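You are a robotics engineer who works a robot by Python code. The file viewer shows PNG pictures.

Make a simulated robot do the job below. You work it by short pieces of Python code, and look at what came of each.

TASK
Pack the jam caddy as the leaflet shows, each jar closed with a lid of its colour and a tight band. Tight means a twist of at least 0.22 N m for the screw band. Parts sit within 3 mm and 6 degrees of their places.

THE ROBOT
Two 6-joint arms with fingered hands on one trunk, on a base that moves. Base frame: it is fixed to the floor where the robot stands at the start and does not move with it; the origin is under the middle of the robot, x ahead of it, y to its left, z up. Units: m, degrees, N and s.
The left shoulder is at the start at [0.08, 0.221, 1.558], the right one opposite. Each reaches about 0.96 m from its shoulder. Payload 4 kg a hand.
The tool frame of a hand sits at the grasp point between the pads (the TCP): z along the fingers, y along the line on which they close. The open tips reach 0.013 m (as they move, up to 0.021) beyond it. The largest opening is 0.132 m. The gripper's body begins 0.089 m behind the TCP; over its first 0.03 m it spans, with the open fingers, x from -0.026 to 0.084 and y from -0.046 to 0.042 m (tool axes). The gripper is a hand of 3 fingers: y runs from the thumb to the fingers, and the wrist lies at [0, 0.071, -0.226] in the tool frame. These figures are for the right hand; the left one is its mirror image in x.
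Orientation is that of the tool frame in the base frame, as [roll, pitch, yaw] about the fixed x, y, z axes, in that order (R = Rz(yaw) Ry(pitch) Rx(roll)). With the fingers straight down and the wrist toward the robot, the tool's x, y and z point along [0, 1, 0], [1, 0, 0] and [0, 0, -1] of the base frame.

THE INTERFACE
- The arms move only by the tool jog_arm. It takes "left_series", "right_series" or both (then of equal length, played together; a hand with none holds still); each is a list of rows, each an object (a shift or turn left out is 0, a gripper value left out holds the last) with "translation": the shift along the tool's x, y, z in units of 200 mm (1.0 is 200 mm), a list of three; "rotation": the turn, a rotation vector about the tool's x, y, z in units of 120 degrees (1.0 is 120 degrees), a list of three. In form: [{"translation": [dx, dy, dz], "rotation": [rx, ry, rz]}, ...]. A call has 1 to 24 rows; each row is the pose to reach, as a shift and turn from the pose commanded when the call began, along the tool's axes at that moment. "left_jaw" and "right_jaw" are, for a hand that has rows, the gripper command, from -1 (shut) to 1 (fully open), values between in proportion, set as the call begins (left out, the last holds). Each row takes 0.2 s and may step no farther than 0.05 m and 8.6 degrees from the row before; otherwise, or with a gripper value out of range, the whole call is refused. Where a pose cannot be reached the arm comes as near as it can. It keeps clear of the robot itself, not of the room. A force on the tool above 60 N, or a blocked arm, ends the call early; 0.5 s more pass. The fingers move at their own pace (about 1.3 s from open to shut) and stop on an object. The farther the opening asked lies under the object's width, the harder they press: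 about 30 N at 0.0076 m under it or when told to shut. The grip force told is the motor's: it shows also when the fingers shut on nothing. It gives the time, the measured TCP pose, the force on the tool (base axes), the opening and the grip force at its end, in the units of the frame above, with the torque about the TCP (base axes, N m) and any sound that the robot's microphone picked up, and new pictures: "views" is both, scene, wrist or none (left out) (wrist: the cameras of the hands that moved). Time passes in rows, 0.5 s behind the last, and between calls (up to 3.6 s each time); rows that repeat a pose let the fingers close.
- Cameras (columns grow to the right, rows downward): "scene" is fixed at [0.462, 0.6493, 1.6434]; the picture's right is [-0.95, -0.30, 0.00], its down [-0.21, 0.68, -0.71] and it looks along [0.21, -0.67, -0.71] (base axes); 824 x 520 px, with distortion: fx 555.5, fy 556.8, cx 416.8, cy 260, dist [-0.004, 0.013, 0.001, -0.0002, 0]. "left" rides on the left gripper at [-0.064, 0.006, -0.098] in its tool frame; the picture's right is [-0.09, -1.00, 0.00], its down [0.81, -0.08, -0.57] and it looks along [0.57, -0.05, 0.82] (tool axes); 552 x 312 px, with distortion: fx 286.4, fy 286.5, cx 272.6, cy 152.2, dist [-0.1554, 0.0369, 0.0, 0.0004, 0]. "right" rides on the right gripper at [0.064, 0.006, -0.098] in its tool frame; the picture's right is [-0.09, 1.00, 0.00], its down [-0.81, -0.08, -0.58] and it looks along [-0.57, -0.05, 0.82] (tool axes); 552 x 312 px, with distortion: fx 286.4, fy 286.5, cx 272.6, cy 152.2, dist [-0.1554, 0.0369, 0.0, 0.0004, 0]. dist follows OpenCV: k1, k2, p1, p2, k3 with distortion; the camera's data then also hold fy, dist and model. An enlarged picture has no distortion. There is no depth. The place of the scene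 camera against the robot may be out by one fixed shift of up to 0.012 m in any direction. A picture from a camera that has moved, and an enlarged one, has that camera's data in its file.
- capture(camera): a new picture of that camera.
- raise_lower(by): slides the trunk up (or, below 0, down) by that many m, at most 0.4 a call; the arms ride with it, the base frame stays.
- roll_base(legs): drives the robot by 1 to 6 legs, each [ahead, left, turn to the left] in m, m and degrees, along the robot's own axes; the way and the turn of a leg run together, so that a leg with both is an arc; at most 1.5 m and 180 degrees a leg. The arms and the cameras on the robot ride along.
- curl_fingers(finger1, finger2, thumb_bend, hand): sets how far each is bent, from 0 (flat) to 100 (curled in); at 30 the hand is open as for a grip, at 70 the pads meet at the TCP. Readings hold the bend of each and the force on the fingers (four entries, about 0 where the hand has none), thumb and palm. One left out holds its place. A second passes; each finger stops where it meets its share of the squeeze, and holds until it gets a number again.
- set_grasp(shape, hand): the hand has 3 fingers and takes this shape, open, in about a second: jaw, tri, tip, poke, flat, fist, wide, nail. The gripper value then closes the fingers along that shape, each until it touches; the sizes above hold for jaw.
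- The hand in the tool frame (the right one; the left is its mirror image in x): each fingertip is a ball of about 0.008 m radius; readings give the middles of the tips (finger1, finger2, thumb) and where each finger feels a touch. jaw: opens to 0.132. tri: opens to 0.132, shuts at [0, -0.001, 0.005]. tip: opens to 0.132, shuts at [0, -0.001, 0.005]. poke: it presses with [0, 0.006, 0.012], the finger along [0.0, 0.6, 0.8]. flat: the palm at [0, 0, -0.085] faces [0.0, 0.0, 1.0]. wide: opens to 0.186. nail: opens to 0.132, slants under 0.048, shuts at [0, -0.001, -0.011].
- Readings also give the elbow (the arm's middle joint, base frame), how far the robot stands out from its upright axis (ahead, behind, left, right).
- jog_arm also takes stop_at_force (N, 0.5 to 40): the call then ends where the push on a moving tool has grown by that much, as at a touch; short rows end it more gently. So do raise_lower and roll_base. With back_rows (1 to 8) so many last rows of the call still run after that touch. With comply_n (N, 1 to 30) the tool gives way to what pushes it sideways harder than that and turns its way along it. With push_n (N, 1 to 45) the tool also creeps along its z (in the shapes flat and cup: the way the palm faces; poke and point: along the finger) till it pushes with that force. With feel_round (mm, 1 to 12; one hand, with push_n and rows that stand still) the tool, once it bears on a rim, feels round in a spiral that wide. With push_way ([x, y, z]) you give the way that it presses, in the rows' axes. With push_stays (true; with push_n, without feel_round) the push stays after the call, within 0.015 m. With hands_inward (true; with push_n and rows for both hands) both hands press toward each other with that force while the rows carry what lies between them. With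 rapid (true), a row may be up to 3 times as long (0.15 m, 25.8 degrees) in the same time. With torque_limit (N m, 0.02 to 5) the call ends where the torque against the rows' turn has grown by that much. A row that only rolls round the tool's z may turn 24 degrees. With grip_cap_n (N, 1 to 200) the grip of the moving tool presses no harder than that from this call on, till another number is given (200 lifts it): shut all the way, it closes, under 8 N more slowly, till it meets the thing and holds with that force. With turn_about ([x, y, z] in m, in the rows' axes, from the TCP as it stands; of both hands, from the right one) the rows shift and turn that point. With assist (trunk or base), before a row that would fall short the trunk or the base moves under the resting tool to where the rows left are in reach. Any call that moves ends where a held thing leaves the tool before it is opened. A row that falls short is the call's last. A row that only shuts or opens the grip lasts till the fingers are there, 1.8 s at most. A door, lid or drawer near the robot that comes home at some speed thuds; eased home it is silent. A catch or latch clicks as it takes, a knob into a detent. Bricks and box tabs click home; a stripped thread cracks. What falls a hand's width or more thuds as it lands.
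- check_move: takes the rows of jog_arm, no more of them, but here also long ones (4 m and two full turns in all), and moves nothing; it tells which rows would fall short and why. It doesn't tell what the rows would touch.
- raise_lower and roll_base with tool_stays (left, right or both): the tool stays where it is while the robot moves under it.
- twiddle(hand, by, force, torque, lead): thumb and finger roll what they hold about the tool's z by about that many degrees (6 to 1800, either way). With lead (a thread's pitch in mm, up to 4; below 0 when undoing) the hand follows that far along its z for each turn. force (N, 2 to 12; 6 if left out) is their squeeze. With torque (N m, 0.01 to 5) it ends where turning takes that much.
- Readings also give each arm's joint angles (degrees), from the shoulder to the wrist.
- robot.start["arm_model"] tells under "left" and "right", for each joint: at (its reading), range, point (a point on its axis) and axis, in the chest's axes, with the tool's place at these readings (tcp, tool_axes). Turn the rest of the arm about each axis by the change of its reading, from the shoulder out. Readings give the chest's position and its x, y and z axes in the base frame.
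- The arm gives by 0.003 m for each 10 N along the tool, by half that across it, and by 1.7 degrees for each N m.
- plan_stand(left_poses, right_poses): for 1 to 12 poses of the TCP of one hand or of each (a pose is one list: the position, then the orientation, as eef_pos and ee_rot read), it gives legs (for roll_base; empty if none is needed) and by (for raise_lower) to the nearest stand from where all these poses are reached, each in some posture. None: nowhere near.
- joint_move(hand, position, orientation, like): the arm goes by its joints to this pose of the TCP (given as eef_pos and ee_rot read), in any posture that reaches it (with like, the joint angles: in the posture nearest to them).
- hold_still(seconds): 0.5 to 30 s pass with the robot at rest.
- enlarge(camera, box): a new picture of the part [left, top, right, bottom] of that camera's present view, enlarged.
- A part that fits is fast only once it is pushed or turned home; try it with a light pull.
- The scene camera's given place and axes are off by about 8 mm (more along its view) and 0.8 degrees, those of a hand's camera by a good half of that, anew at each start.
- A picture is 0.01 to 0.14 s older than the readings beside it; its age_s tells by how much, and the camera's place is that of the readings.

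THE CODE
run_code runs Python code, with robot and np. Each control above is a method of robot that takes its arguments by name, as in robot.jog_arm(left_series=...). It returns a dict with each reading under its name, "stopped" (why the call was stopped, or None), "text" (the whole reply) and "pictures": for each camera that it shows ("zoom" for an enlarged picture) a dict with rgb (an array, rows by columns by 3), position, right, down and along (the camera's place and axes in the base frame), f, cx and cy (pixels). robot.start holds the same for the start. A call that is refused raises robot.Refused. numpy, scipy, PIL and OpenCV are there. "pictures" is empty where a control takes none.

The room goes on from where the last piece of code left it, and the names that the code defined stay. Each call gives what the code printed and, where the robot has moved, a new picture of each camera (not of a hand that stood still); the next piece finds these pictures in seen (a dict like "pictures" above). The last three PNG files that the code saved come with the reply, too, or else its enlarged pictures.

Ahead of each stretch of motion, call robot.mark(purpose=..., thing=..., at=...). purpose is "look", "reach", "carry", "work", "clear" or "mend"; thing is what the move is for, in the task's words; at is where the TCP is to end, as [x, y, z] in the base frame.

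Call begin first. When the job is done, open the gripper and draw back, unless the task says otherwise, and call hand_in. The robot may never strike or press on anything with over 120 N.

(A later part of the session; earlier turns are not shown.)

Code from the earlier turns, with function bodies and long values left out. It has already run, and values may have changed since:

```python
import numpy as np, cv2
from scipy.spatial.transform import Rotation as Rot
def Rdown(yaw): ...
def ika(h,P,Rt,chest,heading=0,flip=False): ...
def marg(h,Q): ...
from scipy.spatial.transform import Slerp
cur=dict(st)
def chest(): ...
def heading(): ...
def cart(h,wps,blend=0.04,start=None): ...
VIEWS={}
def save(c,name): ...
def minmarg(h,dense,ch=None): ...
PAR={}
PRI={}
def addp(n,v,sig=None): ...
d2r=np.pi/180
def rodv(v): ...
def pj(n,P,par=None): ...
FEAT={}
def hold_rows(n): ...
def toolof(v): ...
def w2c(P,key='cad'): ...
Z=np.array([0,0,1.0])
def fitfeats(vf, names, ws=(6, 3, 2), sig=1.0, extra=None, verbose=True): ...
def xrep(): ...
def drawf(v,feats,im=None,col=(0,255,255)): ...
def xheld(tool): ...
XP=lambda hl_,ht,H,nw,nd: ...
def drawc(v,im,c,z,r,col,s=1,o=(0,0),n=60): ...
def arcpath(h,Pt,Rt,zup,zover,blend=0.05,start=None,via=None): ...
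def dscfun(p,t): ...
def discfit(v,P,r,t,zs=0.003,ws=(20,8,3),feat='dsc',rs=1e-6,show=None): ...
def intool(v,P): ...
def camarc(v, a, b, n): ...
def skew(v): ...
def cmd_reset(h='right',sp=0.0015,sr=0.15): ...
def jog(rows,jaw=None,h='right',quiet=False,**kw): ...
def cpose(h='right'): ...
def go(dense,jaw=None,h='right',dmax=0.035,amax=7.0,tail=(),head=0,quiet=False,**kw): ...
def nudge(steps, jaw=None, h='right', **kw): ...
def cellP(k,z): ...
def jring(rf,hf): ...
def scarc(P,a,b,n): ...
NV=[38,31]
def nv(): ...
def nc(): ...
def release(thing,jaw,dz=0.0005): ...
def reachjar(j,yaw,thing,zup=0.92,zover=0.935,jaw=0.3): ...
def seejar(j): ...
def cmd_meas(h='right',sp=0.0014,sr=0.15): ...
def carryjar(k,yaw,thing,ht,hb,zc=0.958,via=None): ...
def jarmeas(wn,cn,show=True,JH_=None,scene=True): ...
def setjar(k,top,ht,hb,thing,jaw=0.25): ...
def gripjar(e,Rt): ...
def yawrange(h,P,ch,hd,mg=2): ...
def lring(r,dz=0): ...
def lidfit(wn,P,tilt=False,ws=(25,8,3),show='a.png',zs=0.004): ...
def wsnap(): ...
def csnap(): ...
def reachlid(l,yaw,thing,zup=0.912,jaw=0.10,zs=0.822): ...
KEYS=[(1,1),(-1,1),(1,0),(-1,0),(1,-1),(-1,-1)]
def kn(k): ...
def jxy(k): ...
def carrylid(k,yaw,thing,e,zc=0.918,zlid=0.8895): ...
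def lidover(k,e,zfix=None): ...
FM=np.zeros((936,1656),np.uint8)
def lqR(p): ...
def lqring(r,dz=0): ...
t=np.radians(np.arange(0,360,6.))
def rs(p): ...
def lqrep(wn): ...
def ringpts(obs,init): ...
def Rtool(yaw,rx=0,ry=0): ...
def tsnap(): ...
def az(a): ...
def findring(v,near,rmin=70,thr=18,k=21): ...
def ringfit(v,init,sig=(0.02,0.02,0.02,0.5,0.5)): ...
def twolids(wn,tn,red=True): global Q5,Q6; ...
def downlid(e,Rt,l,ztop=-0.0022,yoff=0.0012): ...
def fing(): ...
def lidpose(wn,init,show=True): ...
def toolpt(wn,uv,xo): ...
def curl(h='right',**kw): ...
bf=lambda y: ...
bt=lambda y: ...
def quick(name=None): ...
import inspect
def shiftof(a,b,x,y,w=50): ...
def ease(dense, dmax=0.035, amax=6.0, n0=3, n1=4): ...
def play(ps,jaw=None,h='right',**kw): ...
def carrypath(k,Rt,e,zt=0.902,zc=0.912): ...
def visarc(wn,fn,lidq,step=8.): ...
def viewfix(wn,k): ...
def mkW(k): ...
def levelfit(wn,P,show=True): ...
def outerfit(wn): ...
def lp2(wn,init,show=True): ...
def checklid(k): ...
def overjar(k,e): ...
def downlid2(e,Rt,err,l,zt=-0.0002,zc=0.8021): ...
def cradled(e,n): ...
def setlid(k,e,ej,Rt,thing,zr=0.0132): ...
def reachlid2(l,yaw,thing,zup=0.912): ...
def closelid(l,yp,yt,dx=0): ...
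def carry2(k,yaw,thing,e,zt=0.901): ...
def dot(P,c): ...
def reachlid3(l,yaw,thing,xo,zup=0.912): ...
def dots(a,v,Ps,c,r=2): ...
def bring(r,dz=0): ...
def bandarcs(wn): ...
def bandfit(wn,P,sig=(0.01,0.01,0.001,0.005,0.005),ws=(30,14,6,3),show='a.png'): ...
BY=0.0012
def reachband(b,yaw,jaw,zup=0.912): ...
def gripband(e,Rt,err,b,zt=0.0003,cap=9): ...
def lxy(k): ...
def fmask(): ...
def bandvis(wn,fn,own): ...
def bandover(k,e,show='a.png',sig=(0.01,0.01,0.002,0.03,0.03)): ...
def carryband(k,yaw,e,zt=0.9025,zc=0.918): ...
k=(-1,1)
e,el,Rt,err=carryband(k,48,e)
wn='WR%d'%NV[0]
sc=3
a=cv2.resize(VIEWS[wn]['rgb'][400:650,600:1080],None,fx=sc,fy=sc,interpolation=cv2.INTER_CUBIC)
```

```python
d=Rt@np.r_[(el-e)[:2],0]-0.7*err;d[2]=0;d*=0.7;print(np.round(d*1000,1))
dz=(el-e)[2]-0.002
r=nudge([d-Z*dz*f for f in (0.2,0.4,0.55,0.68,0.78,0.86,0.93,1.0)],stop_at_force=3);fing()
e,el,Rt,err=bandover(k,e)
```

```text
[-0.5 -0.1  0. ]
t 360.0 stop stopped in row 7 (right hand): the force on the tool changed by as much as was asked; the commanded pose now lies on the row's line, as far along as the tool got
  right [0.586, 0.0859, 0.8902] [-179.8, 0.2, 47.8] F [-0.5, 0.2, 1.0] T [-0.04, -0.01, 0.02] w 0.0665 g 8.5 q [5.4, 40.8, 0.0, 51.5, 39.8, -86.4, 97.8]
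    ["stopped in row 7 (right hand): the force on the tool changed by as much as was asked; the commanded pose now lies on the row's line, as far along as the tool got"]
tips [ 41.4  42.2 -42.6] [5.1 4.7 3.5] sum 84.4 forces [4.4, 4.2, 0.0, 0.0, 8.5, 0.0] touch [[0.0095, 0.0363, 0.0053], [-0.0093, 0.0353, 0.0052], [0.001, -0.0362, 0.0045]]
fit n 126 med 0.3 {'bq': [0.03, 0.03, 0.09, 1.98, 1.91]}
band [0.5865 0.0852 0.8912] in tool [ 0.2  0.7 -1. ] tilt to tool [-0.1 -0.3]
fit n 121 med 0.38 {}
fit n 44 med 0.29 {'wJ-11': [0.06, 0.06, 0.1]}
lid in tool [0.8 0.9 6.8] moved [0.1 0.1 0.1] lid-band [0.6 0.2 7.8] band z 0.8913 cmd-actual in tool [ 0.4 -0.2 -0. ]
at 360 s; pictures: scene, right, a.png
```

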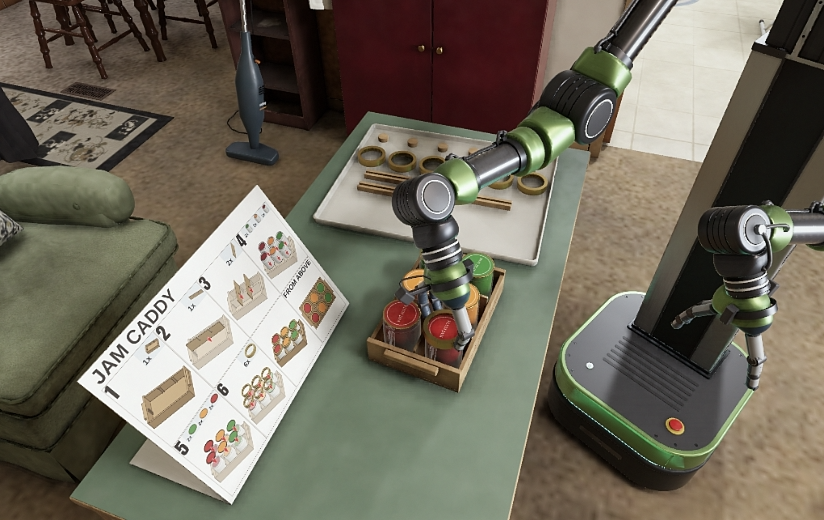

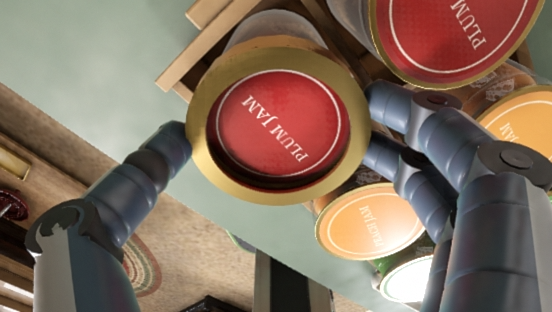

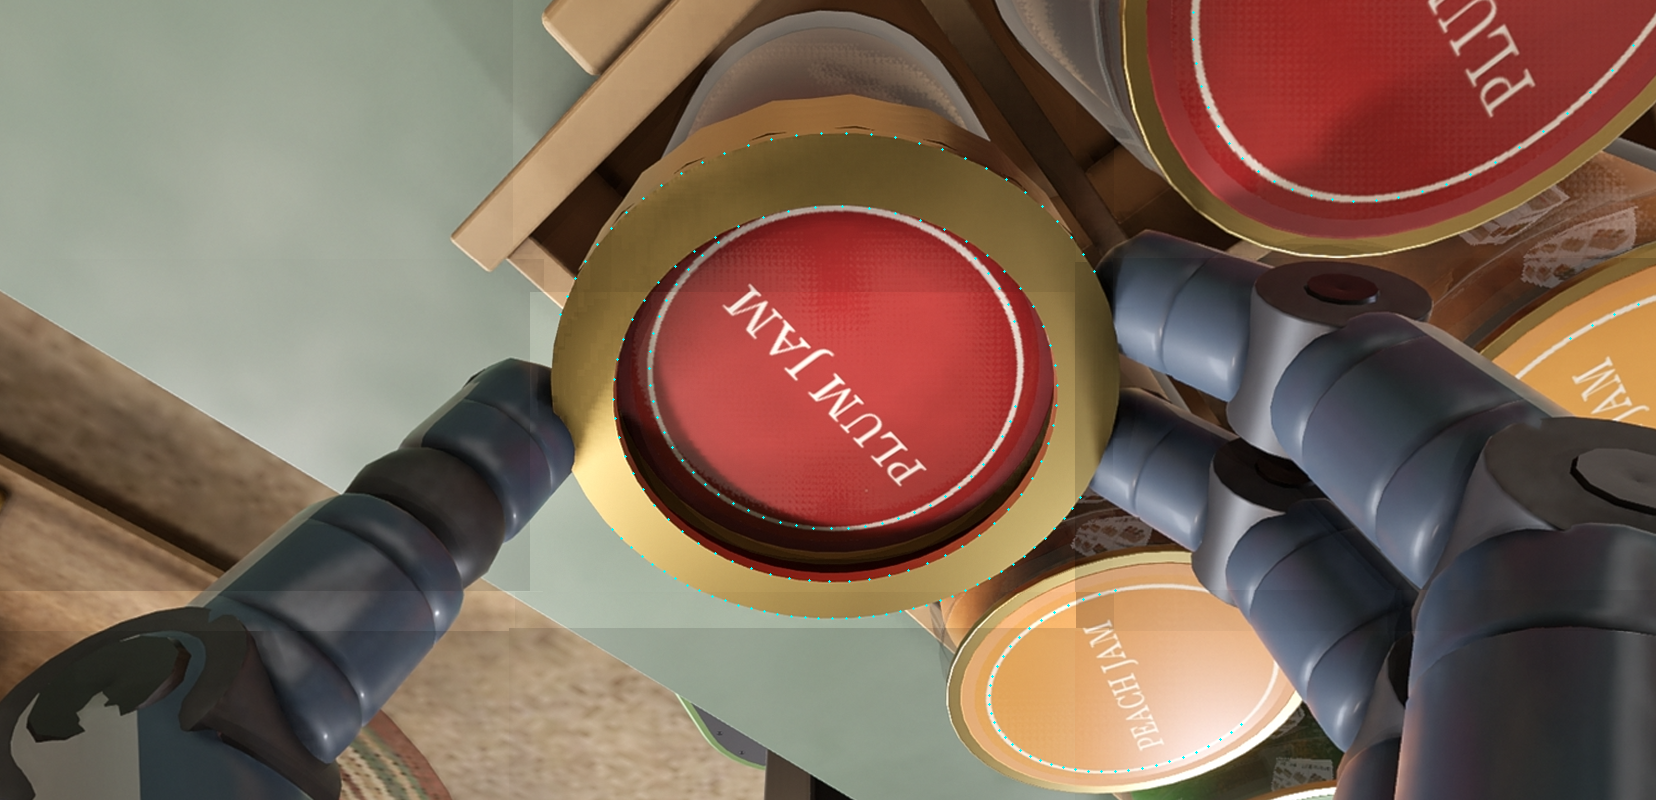

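```python
def roll(deg,n=None,tail=0,**kw):
    # clockwise seen from above for deg>0
    n=n or int(np.ceil(abs(deg)/20))
    rows=[dict(translation=[0,0,0],rotation=[0,0,float(deg*(i+1)/n/120)]) for i in range(n)]
    return jog(rows+rows[-1:]*tail,**kw)
P0,_=cpose();robot.mark(purpose='work',thing='screw band',at=[float(x) for x in P0])
r=roll(20,n=4,tail=2,push_n=5,torque_limit=0.25);fing();print(r.get('right_mean force'))
e,el,Rt,err=bandover(k,e)
```

```text
t 361.4 stop None
  right [0.5856, 0.0861, 0.8901] [179.9, 0.2, 28.2] F [0.4, -0.9, 5.1] T [-0.02, -0.04, 0.07] w 0.0663 g 9.2 q [4.6, 36.1, 0.0, 59.6, 35.5, -76.7, 116.3]
tips [ 41.4  41.  -42.6] [5.1 5.3 3.5] sum 83.8 forces [4.8, 4.7, 0.0, 0.0, 8.3, 0.1] touch [[0.0099, 0.0365, 0.0054], [-0.0096, 0.0358, 0.0055], [0.0014, -0.0359, 0.0033]]
[0.22, -0.71, 3.72]
fit n 126 med 0.25 {'bq': [0.04, 0.03, 0.08, 1.8, 1.96]}
band [0.5865 0.0852 0.8916] in tool [ 0.2  0.7 -1.5] tilt to tool [ 0.2 -0.4]
fit n 84 med 0.41 {}
fit n 42 med 0.27 {'wJ-11': [0.07, 0.04, 0.1]}
lid in tool [0.9 0.8 6. ] moved [0.2 0.  0.2] lid-band [0.7 0.1 7.5] band z 0.8911 cmd-actual in tool [-0.2 -0.5  0.1]
at 361 s; pictures: scene, right, a.png
```

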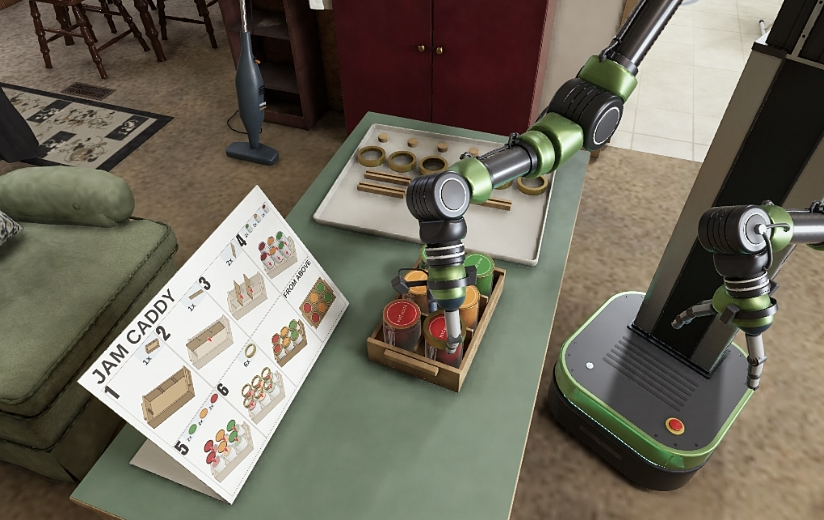

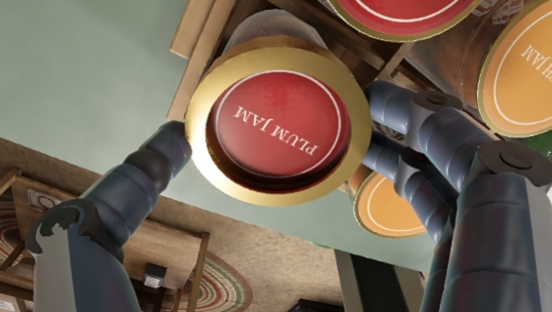

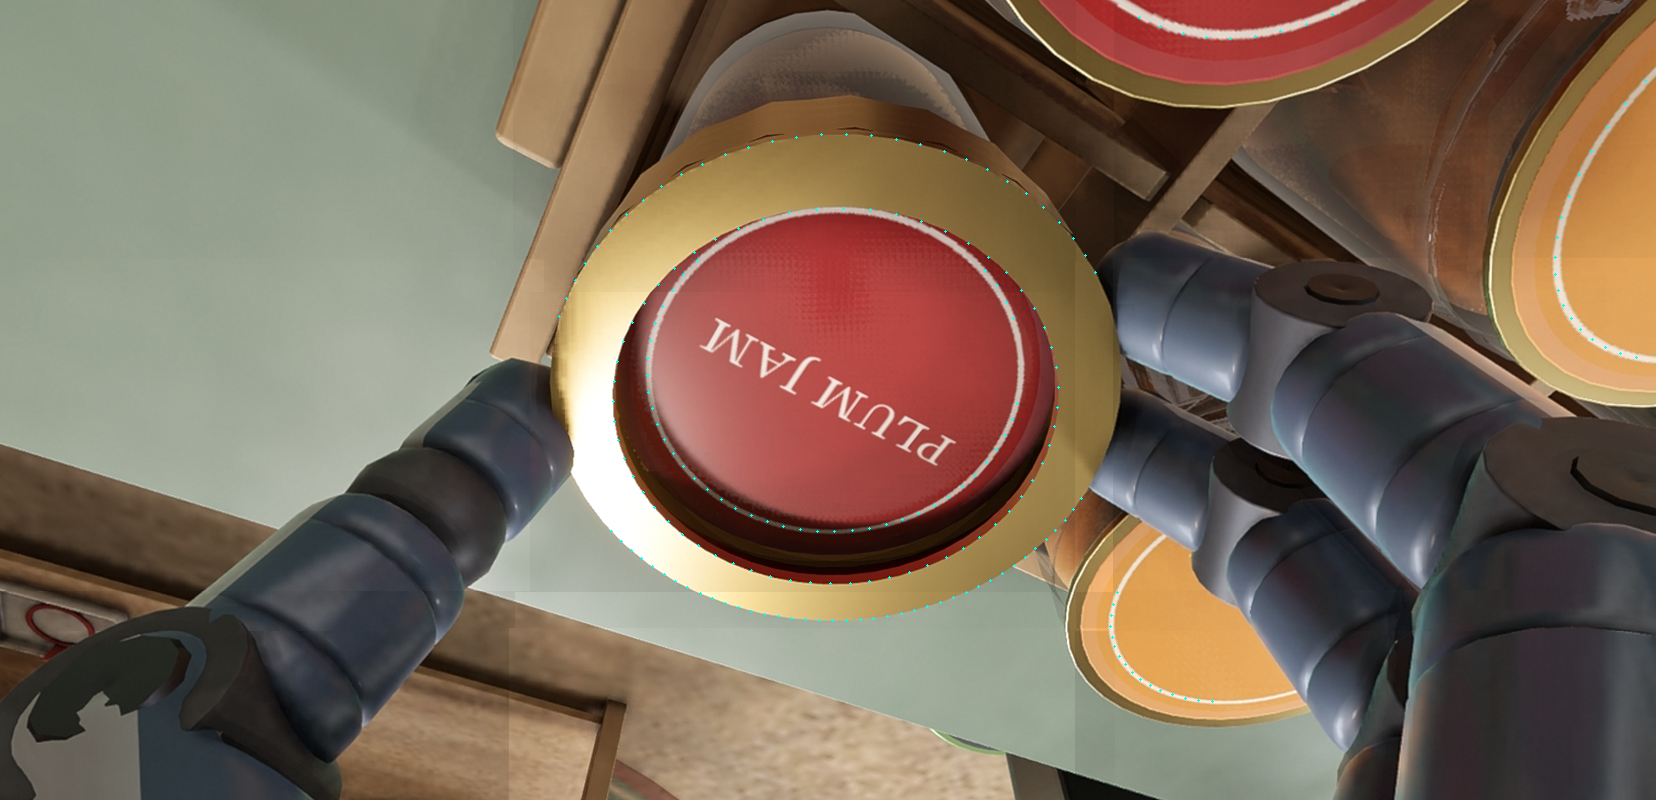

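```python
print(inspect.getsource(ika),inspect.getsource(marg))
print([(j['range']) for j in robot.start['arm_model']['right']['joints']] if 'joints' in robot.start['arm_model']['right'] else robot.start['arm_model']['right'])
def lidang(v,k,show=None,rmax=0.0215):
    c=PAR['w'+kn(k)];g=np.arange(-0.026,0.026,0.00013);X,Y=np.meshgrid(g,g)
    uv=pj(v,np.stack([c[0]+X,c[1]+Y,np.full(X.shape,c[2])],-1).reshape(-1,3)).reshape(X.shape+(2,)).astype(np.float32)
    im=cv2.remap(VIEWS[v]['rgb'],uv[...,0],uv[...,1],cv2.INTER_LINEAR);m=im.min(2)
    top=np.clip(m.astype(float)-cv2.medianBlur(m,25)-10,0,60)*(np.hypot(X,Y)<rmax)
    w=top/top.sum();mx,my=(w*X).sum(),(w*Y).sum()
    a=0.5*np.degrees(np.arctan2(2*(w*(X-mx)*(Y-my)).sum(),(w*((X-mx)**2-(Y-my)**2)).sum()))
    if show: save(im[::-1],show)
    return a
print([round(lidang('WR%d'%i,k),1) for i in (NV[0]-2,NV[0]-1,NV[0])])
```

```text
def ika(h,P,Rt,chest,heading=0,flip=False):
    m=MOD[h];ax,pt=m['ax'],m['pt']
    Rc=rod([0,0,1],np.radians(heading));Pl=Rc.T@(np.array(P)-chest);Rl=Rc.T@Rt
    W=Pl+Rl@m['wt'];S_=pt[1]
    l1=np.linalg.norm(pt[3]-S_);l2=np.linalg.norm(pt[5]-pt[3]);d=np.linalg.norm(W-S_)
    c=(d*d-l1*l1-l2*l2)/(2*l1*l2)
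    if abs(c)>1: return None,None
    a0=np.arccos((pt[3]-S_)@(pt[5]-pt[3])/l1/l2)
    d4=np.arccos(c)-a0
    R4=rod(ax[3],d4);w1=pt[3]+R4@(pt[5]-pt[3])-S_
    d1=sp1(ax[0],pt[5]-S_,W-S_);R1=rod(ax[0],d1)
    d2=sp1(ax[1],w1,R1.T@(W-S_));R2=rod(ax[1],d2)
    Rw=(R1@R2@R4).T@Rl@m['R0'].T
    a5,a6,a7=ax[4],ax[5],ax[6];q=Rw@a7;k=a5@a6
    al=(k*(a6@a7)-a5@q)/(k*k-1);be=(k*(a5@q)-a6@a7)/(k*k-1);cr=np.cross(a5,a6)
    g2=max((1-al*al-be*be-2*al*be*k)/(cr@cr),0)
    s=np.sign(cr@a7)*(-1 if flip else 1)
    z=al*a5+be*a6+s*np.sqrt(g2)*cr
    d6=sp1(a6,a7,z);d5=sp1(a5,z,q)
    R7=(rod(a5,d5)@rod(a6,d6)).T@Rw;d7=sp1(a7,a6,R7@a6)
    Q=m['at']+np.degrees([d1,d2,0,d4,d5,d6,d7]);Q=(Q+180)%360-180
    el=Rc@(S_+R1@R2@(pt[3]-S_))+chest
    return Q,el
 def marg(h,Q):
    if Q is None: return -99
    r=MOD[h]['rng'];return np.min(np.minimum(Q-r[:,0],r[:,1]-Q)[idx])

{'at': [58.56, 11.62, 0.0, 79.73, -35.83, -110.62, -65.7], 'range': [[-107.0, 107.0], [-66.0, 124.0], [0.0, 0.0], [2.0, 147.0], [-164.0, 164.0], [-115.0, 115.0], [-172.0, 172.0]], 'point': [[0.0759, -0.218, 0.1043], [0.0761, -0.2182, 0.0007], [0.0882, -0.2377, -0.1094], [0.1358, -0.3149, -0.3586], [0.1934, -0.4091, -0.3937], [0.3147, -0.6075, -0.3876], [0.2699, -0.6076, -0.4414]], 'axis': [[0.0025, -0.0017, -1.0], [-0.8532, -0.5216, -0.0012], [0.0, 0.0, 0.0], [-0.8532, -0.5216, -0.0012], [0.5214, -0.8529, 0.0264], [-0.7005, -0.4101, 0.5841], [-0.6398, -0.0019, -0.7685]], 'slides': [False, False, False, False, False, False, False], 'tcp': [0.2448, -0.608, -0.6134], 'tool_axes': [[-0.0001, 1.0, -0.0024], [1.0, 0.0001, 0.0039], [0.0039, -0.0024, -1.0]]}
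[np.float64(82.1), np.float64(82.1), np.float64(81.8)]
at 361 s; pictures: none, as the robot has not moved
```

```python
def yr(h,P,ch,hd,mg=3,step=4):
    ys=np.arange(-180,180,step);ok=[]
    for y in ys:
        Q,el=ika(h,P,Rdown(y),ch,hd)
        ok.append(Q is not None and marg(h,Q)>mg)
    ok=np.array(ok);best=(0,0)
    if ok.all(): return (360,0)
    o=np.r_[ok,ok];s=None
    for i,x in enumerate(o):
        if x and s is None: s=i
        if not x and s is not None:
            if (i-1-s)*step>best[0]: best=((i-1-s)*step,int(ys[s%len(ys)]))
            s=None
    return best
ch0=chest();hd0=heading();print(ch0,hd0)
for dz in (0.1,0.05,0,-0.05,-0.1,-0.15,-0.2,-0.3):
    print(dz,[yr('right',np.r_[lxy(k2),0.90],ch0+Z*dz,hd0) for k2 in KEYS])
print(KEYS)
for y in (-18,0,20,40,60,80): print(y,np.round(ika('right',np.r_[lxy(k),0.9],Rdown(y),ch0,hd0)[0]))
```

```text
[ 0.0619 -0.4396  1.4015] 61.6
0.1 [(32, -28), (60, -96), (88, -136), (128, -168), (128, -180), (112, -156)]
0.05 [(56, -100), (84, -120), (116, -164), (112, -152), (104, -156), (96, -140)]
0 [(76, -120), (100, -140), (108, -156), (96, -20), (88, -144), (84, -24)]
-0.05 [(92, -136), (120, -16), (92, -28), (84, -20), (80, -32), (72, -120)]
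-0.1 [(104, -24), (92, -132), (76, -128), (72, -116), (68, -124), (60, -108)]
-0.15 [(92, -140), (80, -120), (68, -120), (60, -104), (56, -112), (48, -20)]
-0.2 [(80, -128), (68, -12), (60, -112), (48, -96), (44, -28), (28, -80)]
-0.3 [(60, -112), (48, -92), (32, -88), (12, -12), (0, 0), (0, 0)]
[(1, 1), (-1, 1), (1, 0), (-1, 0), (1, -1), (-1, -1)]
-18 [  1.  30.   0.  71.   8. -62. 168.]
0 [  3.  32.   0.  68.  21. -66. 146.]
20 [  5.  35.   0.  63.  32. -74. 125.]
40 [  6.  39.   0.  55.  39. -83. 105.]
60 [  6.  46.   0.  44.  40. -92.  86.]
80 [  5.  55.   0.  26.  37. -98.  66.]
at 361 s; pictures: none, as the robot has not moved
```

```python
import time
def yr2(h,P,ch,hd,mg=3,step=8):
    # contiguous range without crossing the last joint's dead zone
    ys=np.arange(-180,180,step);ok=[];q7=[]
    for y in ys:
        Q,el=ika(h,P,Rdown(y),ch,hd)
        ok.append(Q is not None and marg(h,Q)>mg and Q[3]>14);q7.append(0 if Q is None else Q[6])
    o=np.r_[ok,ok];q=np.r_[q7,q7];s=None;best=(0,0)
    for i,x in enumerate(o):
        if s is not None and (not x or abs(q[i]-q[i-1])>90):
            if (i-1-s)*step>best[0]: best=((i-1-s)*step,int(ys[s%len(ys)]))
            s=None
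        if x and s is None: s=i
    return best
t0=time.time();res=[]
for hd,bx in ((61.6,0.061),(90,0.09)):
    for by in (-0.443,-0.35,-0.25,-0.15,-0.05):
        for cz in (1.40,1.46,1.52,1.58):
            if time.time()-t0>50: break
            rr=[yr2('right',np.r_[lxy(k2),0.90],np.array([bx,by,cz]),hd) for k2 in ((1,1),(-1,1),(1,-1),(-1,-1))]
            print(hd,by,cz,rr)
print(time.time()-t0)
```

```text
61.6 -0.443 1.4 [(72, -116), (88, -132), (80, -140), (80, -20)]
61.6 -0.443 1.46 [(48, -92), (72, -108), (104, -156), (96, -140)]
61.6 -0.443 1.52 [(8, -52), (48, -84), (336, -28), (120, -164)]
61.6 -0.443 1.58 [(0, 0), (0, 0), (96, -148), (344, -28)]
61.6 -0.35 1.4 [(104, -156), (88, -132), (80, -140), (72, -124)]
61.6 -0.35 1.46 [(112, -28), (112, -156), (96, -156), (88, -140)]
61.6 -0.35 1.52 [(80, -132), (112, -156), (112, -172), (104, -156)]
61.6 -0.35 1.58 [(40, -92), (72, -116), (336, -36), (128, -180)]
61.6 -0.25 1.4 [(88, -36), (80, -132), (72, -148), (72, -44)]
61.6 -0.25 1.46 [(104, -36), (96, -28), (88, -52), (88, -44)]
61.6 -0.25 1.52 [(336, -36), (112, -164), (104, -52), (96, -164)]
61.6 -0.25 1.58 [(104, -164), (336, -28), (128, -52), (120, -180)]
61.6 -0.15 1.4 [(80, -148), (72, -132), (64, -156), (72, -60)]
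61.6 -0.15 1.46 [(88, -156), (88, -148), (88, -172), (80, -164)]
61.6 -0.15 1.52 [(104, -172), (96, -156), (96, -180), (96, -172)]
61.6 -0.15 1.58 [(336, -44), (120, -180), (120, -68), (120, 164)]
61.6 -0.05 1.4 [(72, -52), (64, -140), (72, -172), (64, -164)]
61.6 -0.05 1.46 [(88, -164), (88, -156), (88, 172), (80, -180)]
61.6 -0.05 1.52 [(104, -180), (96, -164), (96, -76), (96, -76)]
61.6 -0.05 1.58 [(128, -60), (120, -52), (120, -84), (112, -76)]
90 -0.443 1.4 [(96, -148), (88, -132), (72, -140), (72, -124)]
90 -0.443 1.46 [(128, -180), (104, -148), (88, -148), (88, -140)]
90 -0.443 1.52 [(104, -28), (336, -20), (104, -164), (104, -156)]
90 -0.443 1.58 [(64, -116), (96, -140), (144, -44), (120, -172)]
90 -0.35 1.4 [(80, -140), (80, -28), (72, -148), (72, -44)]
90 -0.35 1.46 [(96, -156), (88, -140), (88, -52), (80, -148)]
90 -0.35 1.52 [(120, -180), (112, -28), (104, -52), (96, -156)]
90 -0.35 1.58 [(128, -36), (336, -28), (128, 164), (120, -180)]
90 -0.25 1.4 [(72, -140), (72, -132), (64, -156), (72, -60)]
90 -0.25 1.46 [(88, -156), (80, -140), (80, -172), (80, -164)]
90 -0.25 1.52 [(104, -172), (96, -156), (96, -180), (96, -60)]
90 -0.25 1.58 [(136, -44), (120, -180), (120, -68), (120, 164)]
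90 -0.15 1.4 [(64, -148), (64, -140), (64, -172), (72, -172)]
90 -0.15 1.46 [(80, -164), (80, -156), (80, 172), (80, -180)]
90 -0.15 1.52 [(104, -180), (96, -164), (96, 164), (96, 164)]
90 -0.15 1.58 [(128, -60), (120, -52), (120, 140), (112, 148)]
90 -0.05 1.4 [(72, -164), (72, -68), (56, 172), (48, 172)]
90 -0.05 1.46 [(88, -180), (80, -172), (72, 156), (64, 156)]
90 -0.05 1.52 [(96, -68), (96, -68), (88, 140), (80, 140)]
90 -0.05 1.58 [(120, -76), (120, 156), (104, 124), (96, 124)]
3.116081714630127
at 361 s; pictures: none, as the robot has not moved
```

```python
def yawof(R): return float(np.degrees(np.arctan2(R[1,0],R[0,0])))
JP=-0.125;TY=0.0007
def regrip_top(k,yaw,ztop):
    P0,R0=cpose();Fz=max(cur['right_force'][2],0)
    zt=ztop+0.0125+0.0035
    up=zt-P0[2]+Fz*0.0003;y0=yawof(R0)
    robot.mark(purpose='work',thing='screw band',at=[float(x) for x in np.r_[lxy(k),ztop+0.0125]])
    nudge([Z*0.0,Z*up*0.35,Z*up*0.8,(Z*up,az(4))],jaw=0.11)
    cmd_meas(sp=0.001)
    P0,R0=cpose();Rt=Rdown(yaw);Pt=np.r_[lxy(k)-(Rt@np.array([0,TY,0]))[:2],zt]
    sl=Slerp([0,1],Rot.from_matrix(np.array([R0,Rt])));n=int(np.ceil(abs(yaw-yawof(R0))/8.2))
    ps=[(P0+(Pt-P0)*(i+1)/n,sl((i+1)/n).as_matrix()) for i in range(n)]
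    return play(ps,jaw=JP)
regrip_top(k,77,0.8911);fing()
def topview(k,ztop,show='a.png'):
    wn=wsnap();tool=toolof(wn)
    addp('bq',np.r_[lxy(k),ztop,0,0],(0.003,0.003,0.002,0.03,0.03))
    fw={'W'+kn(k2):bandvis(wn,'W'+kn(k2),k2==k) for k2 in KEYS if k2!=k};fw={a:b for a,b in fw.items() if len(b)>3}
    PRI['v_'+wn]=(PRI['v_'+wn][0],np.r_[[0.001]*3,[0.06*d2r]*3])
    if fw: fitfeats({wn:fw},['v_'+wn],ws=(16,7,3),sig=1.5,verbose=False)
    eb=bandfit(wn,np.r_[lxy(k),ztop],sig=(0.005,0.005,0.003,0.03,0.03),ws=(20,10,5,3),show=None)
    n='w'+kn(k);old=PAR[n].copy();addp(n,old,[0.003,0.003,0.0002]);fo={'W'+kn(k):bandvis(wn,'W'+kn(k),True)}
    fitfeats({wn:fo},[n],ws=(14,6,3),sig=1.0,verbose=False)
    print('lid (u,v)',np.round(w2c(PAR[n])*1000,1),'moved',np.round((PAR[n]-old)*1000,1),'band over lid',np.round((PAR['bq'][:3]-PAR[n])*1000,1),'tilt',np.round(np.degrees(PAR['bq'][3:]),1),'text',round(lidang(wn,k),1))
    if show: save(drawf(wn,{**bandarcs(wn),**fw,**fo})[:800],show)
    return eb,toolof(wn)[1]
eb,Rt=topview(k,0.8911)
```

```text
Traceback (most recent call last):
  File "code197", line 14, in <module>
    regrip_top(k,77,0.8911);fing()
    ~~~~~~~~~~^^^^^^^^^^^^^
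  File "code197", line 8, in regrip_top
    nudge([Z*0.0,Z*up*0.35,Z*up*0.8,(Z*up,az(4))],jaw=0.11)
    ~~~~~^^^^^^^^^^^^^^^^^^^^^^^^^^^^^^^^^^^^^^^^^^^^^^^^^^
  File "code82", line 36, in nudge
    rows=[relrows(s[1],np.array(s[0],float),None,R) if isinstance(s,tuple) else relrows(np.eye(3),np.array(s,float),None,R) for s in steps]
          ~~~~~~~^^^^^^^^^^^^^^^^^^^^^^^^^^^^^^^^^^
  File "code31", line 3, in relrows
    return dict(translation=[float(x) for x in Rref.T@dP/0.2],rotation=[float(x) for x in np.degrees(Rot.from_matrix(Rref.T@D_R@Rref).as_rotvec())/120])
                                                                                                     ~~~~~~~~~~~~~~~^^^^^^^^^^^^^^^^^
ValueError: Expected `matrix` to have shape (3, 3) or (N, 3, 3), got (3,)
at 361 s; pictures: none, as the robot has not moved
```

```python
def rz(deg): return rodv(np.array([0,0,1.])*deg*d2r)
def regrip_top(k,yaw,ztop):
    P0,R0=cpose();Fz=max(cur['right_force'][2],0)
    zt=ztop+0.0125+0.0035
    up=zt-P0[2]+Fz*0.0003;y0=yawof(R0)
    robot.mark(purpose='work',thing='screw band',at=[float(x) for x in np.r_[lxy(k),ztop+0.0125]])
    nudge([Z*0.0,Z*up*0.35,Z*up*0.8,(Z*up,rz(4))],jaw=0.11)
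    cmd_meas(sp=0.001)
    P0,R0=cpose();Rt=Rdown(yaw);Pt=np.r_[lxy(k)-(Rt@np.array([0,TY,0]))[:2],zt]
    sl=Slerp([0,1],Rot.from_matrix(np.array([R0,Rt])));n=int(np.ceil(abs(yaw-yawof(R0))/8.2))
    ps=[(P0+(Pt-P0)*(i+1)/n,sl((i+1)/n).as_matrix()) for i in range(n)]
    return play(ps,jaw=JP)
def topview(k,ztop,show='a.png'):
    wn=wsnap();tool=toolof(wn)
    addp('bq',np.r_[lxy(k),ztop,0,0],(0.003,0.003,0.002,0.03,0.03))
    fw={'W'+kn(k2):bandvis(wn,'W'+kn(k2),k2==k) for k2 in KEYS if k2!=k};fw={a:b for a,b in fw.items() if len(b)>3}
    PRI['v_'+wn]=(PRI['v_'+wn][0],np.r_[[0.001]*3,[0.06*d2r]*3])
    if fw: fitfeats({wn:fw},['v_'+wn],ws=(16,7,3),sig=1.5,verbose=False)
    eb=bandfit(wn,np.r_[lxy(k),ztop],sig=(0.005,0.005,0.003,0.03,0.03),ws=(20,10,5,3),show=None)
    n='w'+kn(k);old=PAR[n].copy();addp(n,old,[0.003,0.003,0.0002]);fo={'W'+kn(k):bandvis(wn,'W'+kn(k),True)}
    fitfeats({wn:fo},[n],ws=(14,6,3),sig=1.0,verbose=False)
    print('lid (u,v)',np.round(w2c(PAR[n])*1000,1),'moved',np.round((PAR[n]-old)*1000,1),'band over lid',np.round((PAR['bq'][:3]-PAR[n])*1000,1),'tilt',np.round(np.degrees(PAR['bq'][3:]),1),'text',round(lidang(wn,k),1))
    if show: save(drawf(wn,{**bandarcs(wn),**fw,**fo})[:800],show)
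    return eb,toolof(wn)[1]
regrip_top(k,77,0.8911);fing()
eb,Rt=topview(k,0.8911)
```

```text
t 364.0 stop None
  right [0.5856, 0.0859, 0.9054] [179.9, 0.1, 31.9] F [-0.2, -0.4, -1.1] T [0.01, 0.02, -0.02] w 0.0727 g 0.0 q [4.7, 36.7, 0.0, 61.3, 36.1, -80.7, 114.5]
t 365.7 stop None
  right [0.588, 0.0856, 0.9061] [-180.0, -0.3, 76.8] F [0.4, -0.8, 1.0] T [0.01, -0.02, 0.0] w 0.0574 g 0.0 q [5.1, 49.9, 0.0, 37.4, 37.9, -100.5, 72.0]
tips [ 37.1  36.6 -37.5] [4.3 4.8 4. ] sum 74.4 forces [0.1, 0.0, 0.0, 0.0, 0.0, 0.0] touch 
fit n 123 med 0.29 {'bq': [0.03, 0.04, 0.12, 3.02, 2.35]}
band [0.5861 0.0846 0.8904] in tool [ 0.1 -0.9 15.2] tilt to tool [0.  0.4]
lid (u,v) [-40.5  83.2 883.3] moved [-0.4  0.1 -0.3] band over lid [-0.5 -0.5  7.2] tilt [-0.2  0.1] text 81.8
at 366 s; pictures: scene, right, a.png
```

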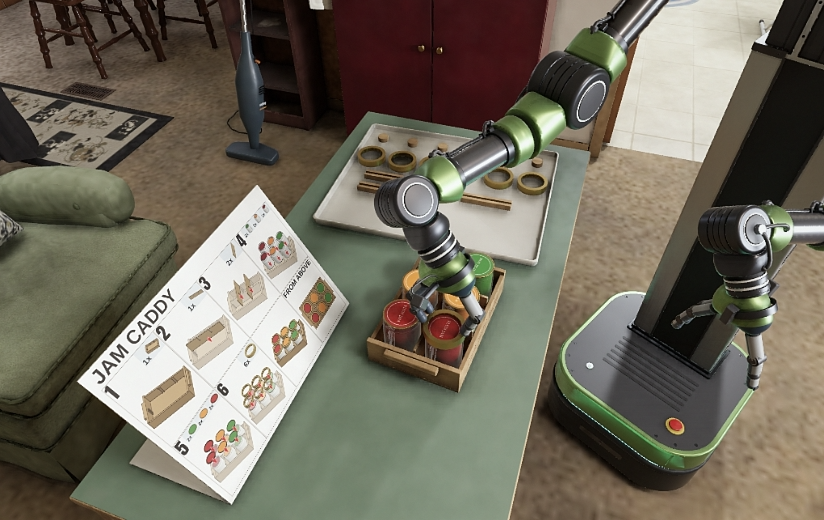

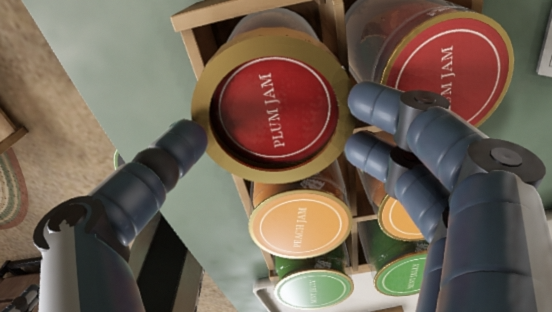

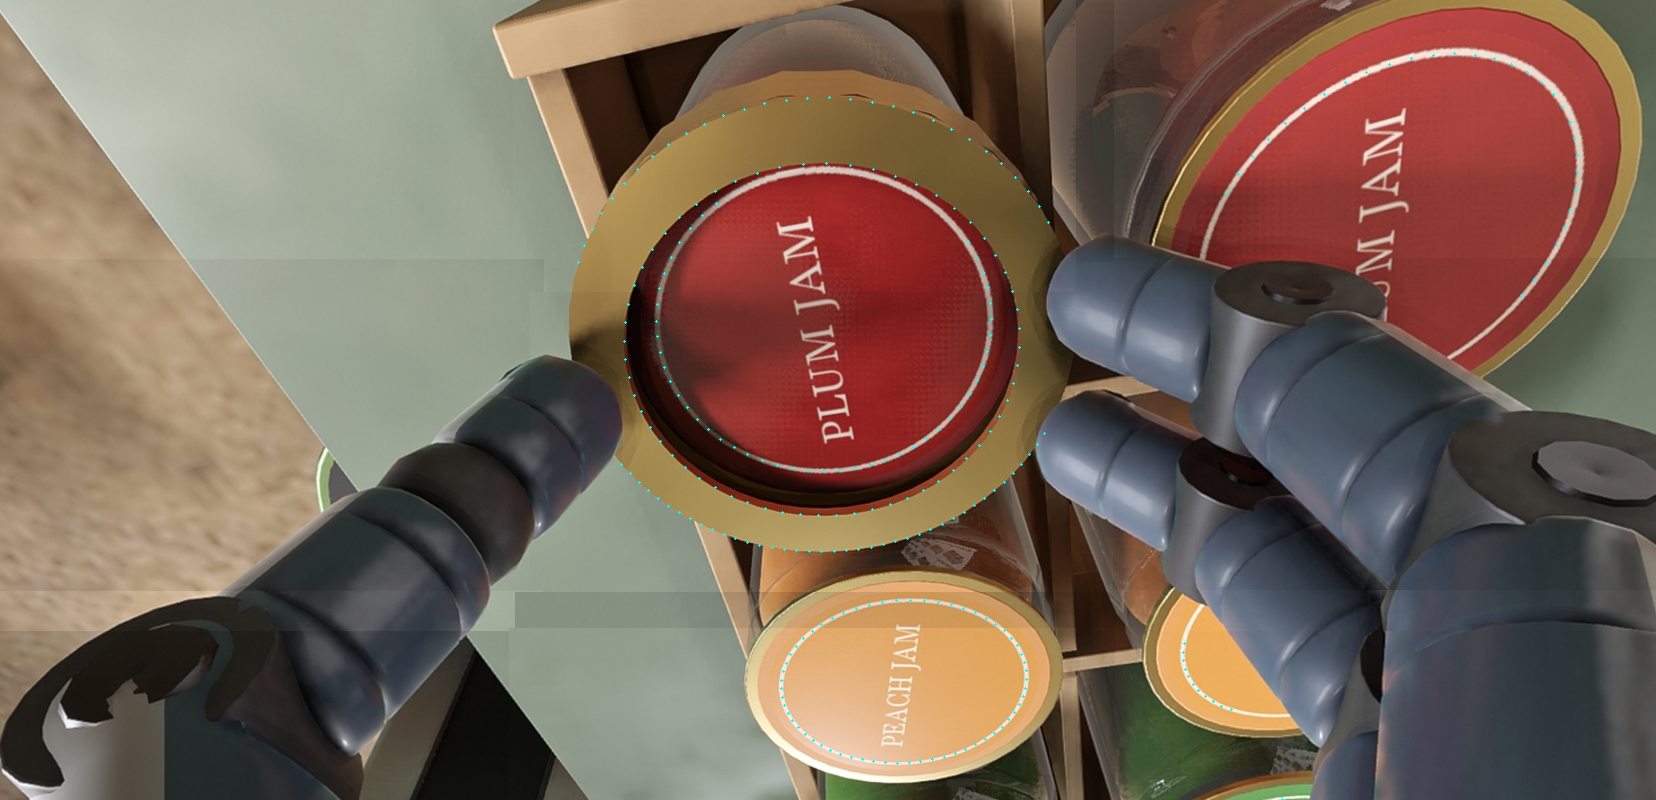

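```python
def stroke(deg,push,sh=(0,0,0.002),pre=3,per=15,tail=1,tl=0.33,**kw):
    n=int(np.ceil(deg/per));tr=[float(x)/0.2 for x in sh]
    rows=[dict(translation=tr,rotation=[0,0,0])]*pre+[dict(translation=tr,rotation=[0,0,float(deg*(i+1)/n/120)]) for i in range(n)]
    r=jog(rows+rows[-1:]*tail,push_n=push,torque_limit=tl,**kw);fing();print('mean F',r.get('right_mean force'));return r
r=stroke(92,10,sh=(0,-0.0007,0.002))
eb,Rt=topview(k,0.8895)
```

```text
t 368.6 stop None
  right [0.5864, 0.086, 0.9009] [-179.7, 0.1, -15.0] F [1.5, -2.2, 9.4] T [-0.12, 0.0, 0.04] w 0.0582 g 0.0 q [0.6, 30.0, 0.0, 71.5, 10.4, -62.5, 164.3]
tips [ 37.1  36.6 -37.5] [4.3 4.8 4. ] sum 74.4 forces [2.6, 3.6, 0.0, 0.1, 3.0, 0.1] touch [[0.0112, 0.0329, 0.0112], [-0.011, 0.0355, 0.0105], [0.0002, -0.0372, 0.0106]]
mean F None
fit n 127 med 0.21 {'bq': [0.04, 0.03, 0.1, 1.98, 2.3]}
band [0.5863 0.0853 0.89  ] in tool [-0.3  0.1 10.6] tilt to tool [-0.2 -0.1]
lid (u,v) [-40.8  83.5 883.2] moved [-0.2  0.3 -0. ] band over lid [-0.1  0.   6.8] tilt [ 0.1 -0.1] text 81.8
at 369 s; pictures: scene, right, a.png
```

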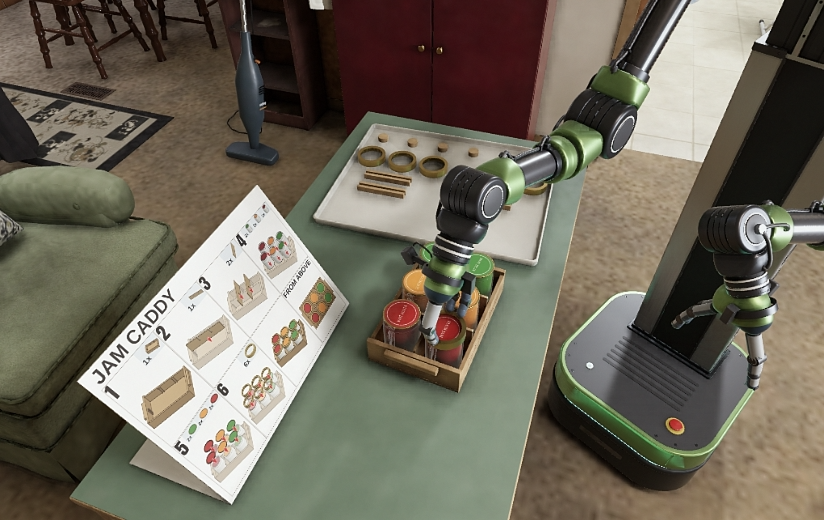

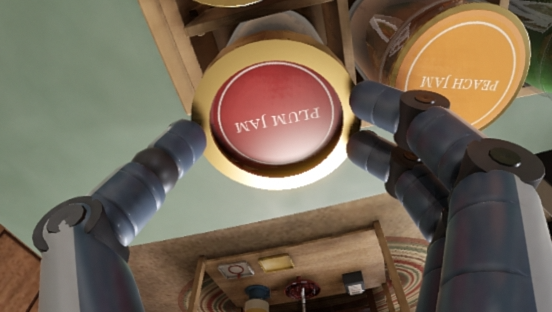

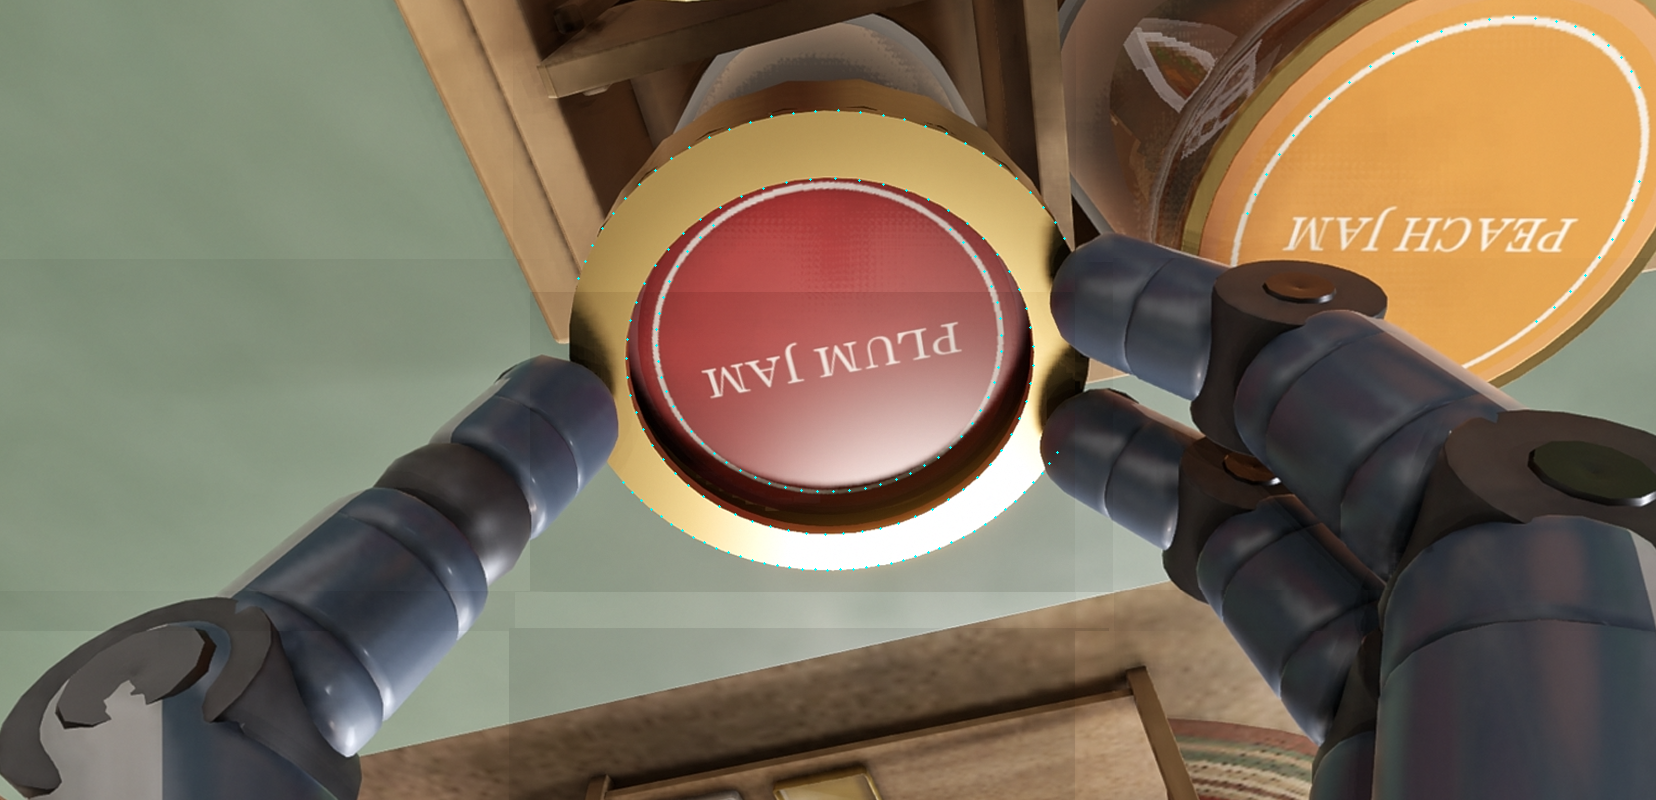

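```python
def back(deg,eb,clear=0.0032):
    Fz=max(cur['right_force'][2],0);up=clear+Fz*0.0003
    n=int(np.ceil(deg/23.5))
    rows=[dict(translation=[0,0,-up/0.2],rotation=[0,0,0])]+[dict(translation=[0,0,-up/0.2],rotation=[0,0,float(-deg*(i+1)/n/120)]) for i in range(n)]
    r=jog(rows);return r
def axisoff(k):
    # jar axis in the tool frame, from a still picture
    wn=wsnap();eb=bandfit(wn,PAR['bq'][:3],sig=(0.005,0.005,0.003,0.03,0.03),ws=(20,10,5,3),show=None);return eb
back(92,eb);eb=axisoff(k)
r=stroke(92,10,sh=(eb[0]*0.6,eb[1]*0.6,max(eb[2]-0.012,0)),pre=2)
eb,Rt=topview(k,0.8892)
```

```text
t 370.2 stop None
  right [0.5856, 0.0866, 0.9014] [-180.0, -0.3, 76.9] F [1.6, -0.4, 2.6] T [-0.02, -0.02, -0.04] w 0.0577 g 0.1 q [4.9, 50.3, 0.0, 35.9, 37.8, -99.6, 71.5]
fit n 121 med 0.24 {'bq': [0.03, 0.04, 0.12, 2.86, 2.27]}
band [0.5863 0.0859 0.8904] in tool [-0.6  0.6 11.7] tilt to tool [0.  0.3]
t 372.7 stop None
  right [0.5863, 0.0845, 0.9009] [-179.6, 0.1, -14.9] F [1.9, -0.5, 9.1] T [-0.14, 0.01, 0.02] w 0.058 g 0.1 q [0.6, 29.8, 0.0, 71.8, 10.5, -62.6, 164.2]
tips [ 37.   36.6 -37.5] [4.8 4.8 4. ] sum 74.3 forces [3.1, 2.5, 0.1, 0.1, 2.4, 0.1] touch [[0.0106, 0.0356, 0.0107], [-0.0105, 0.0344, 0.011], [-0.0004, -0.0381, 0.0118]]
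mean F None
fit n 128 med 0.23 {'bq': [0.04, 0.03, 0.1, 2.01, 2.31]}
band [0.5862 0.0851 0.8899] in tool [ 0.   0.3 10.9] tilt to tool [-0.2 -0.1]
lid (u,v) [-40.8  83.3 883.2] moved [-0.  -0.2 -0. ] band over lid [-0.2  0.   6.7] tilt [ 0.2 -0.1] text 81.8
at 373 s; pictures: scene, a.png
```

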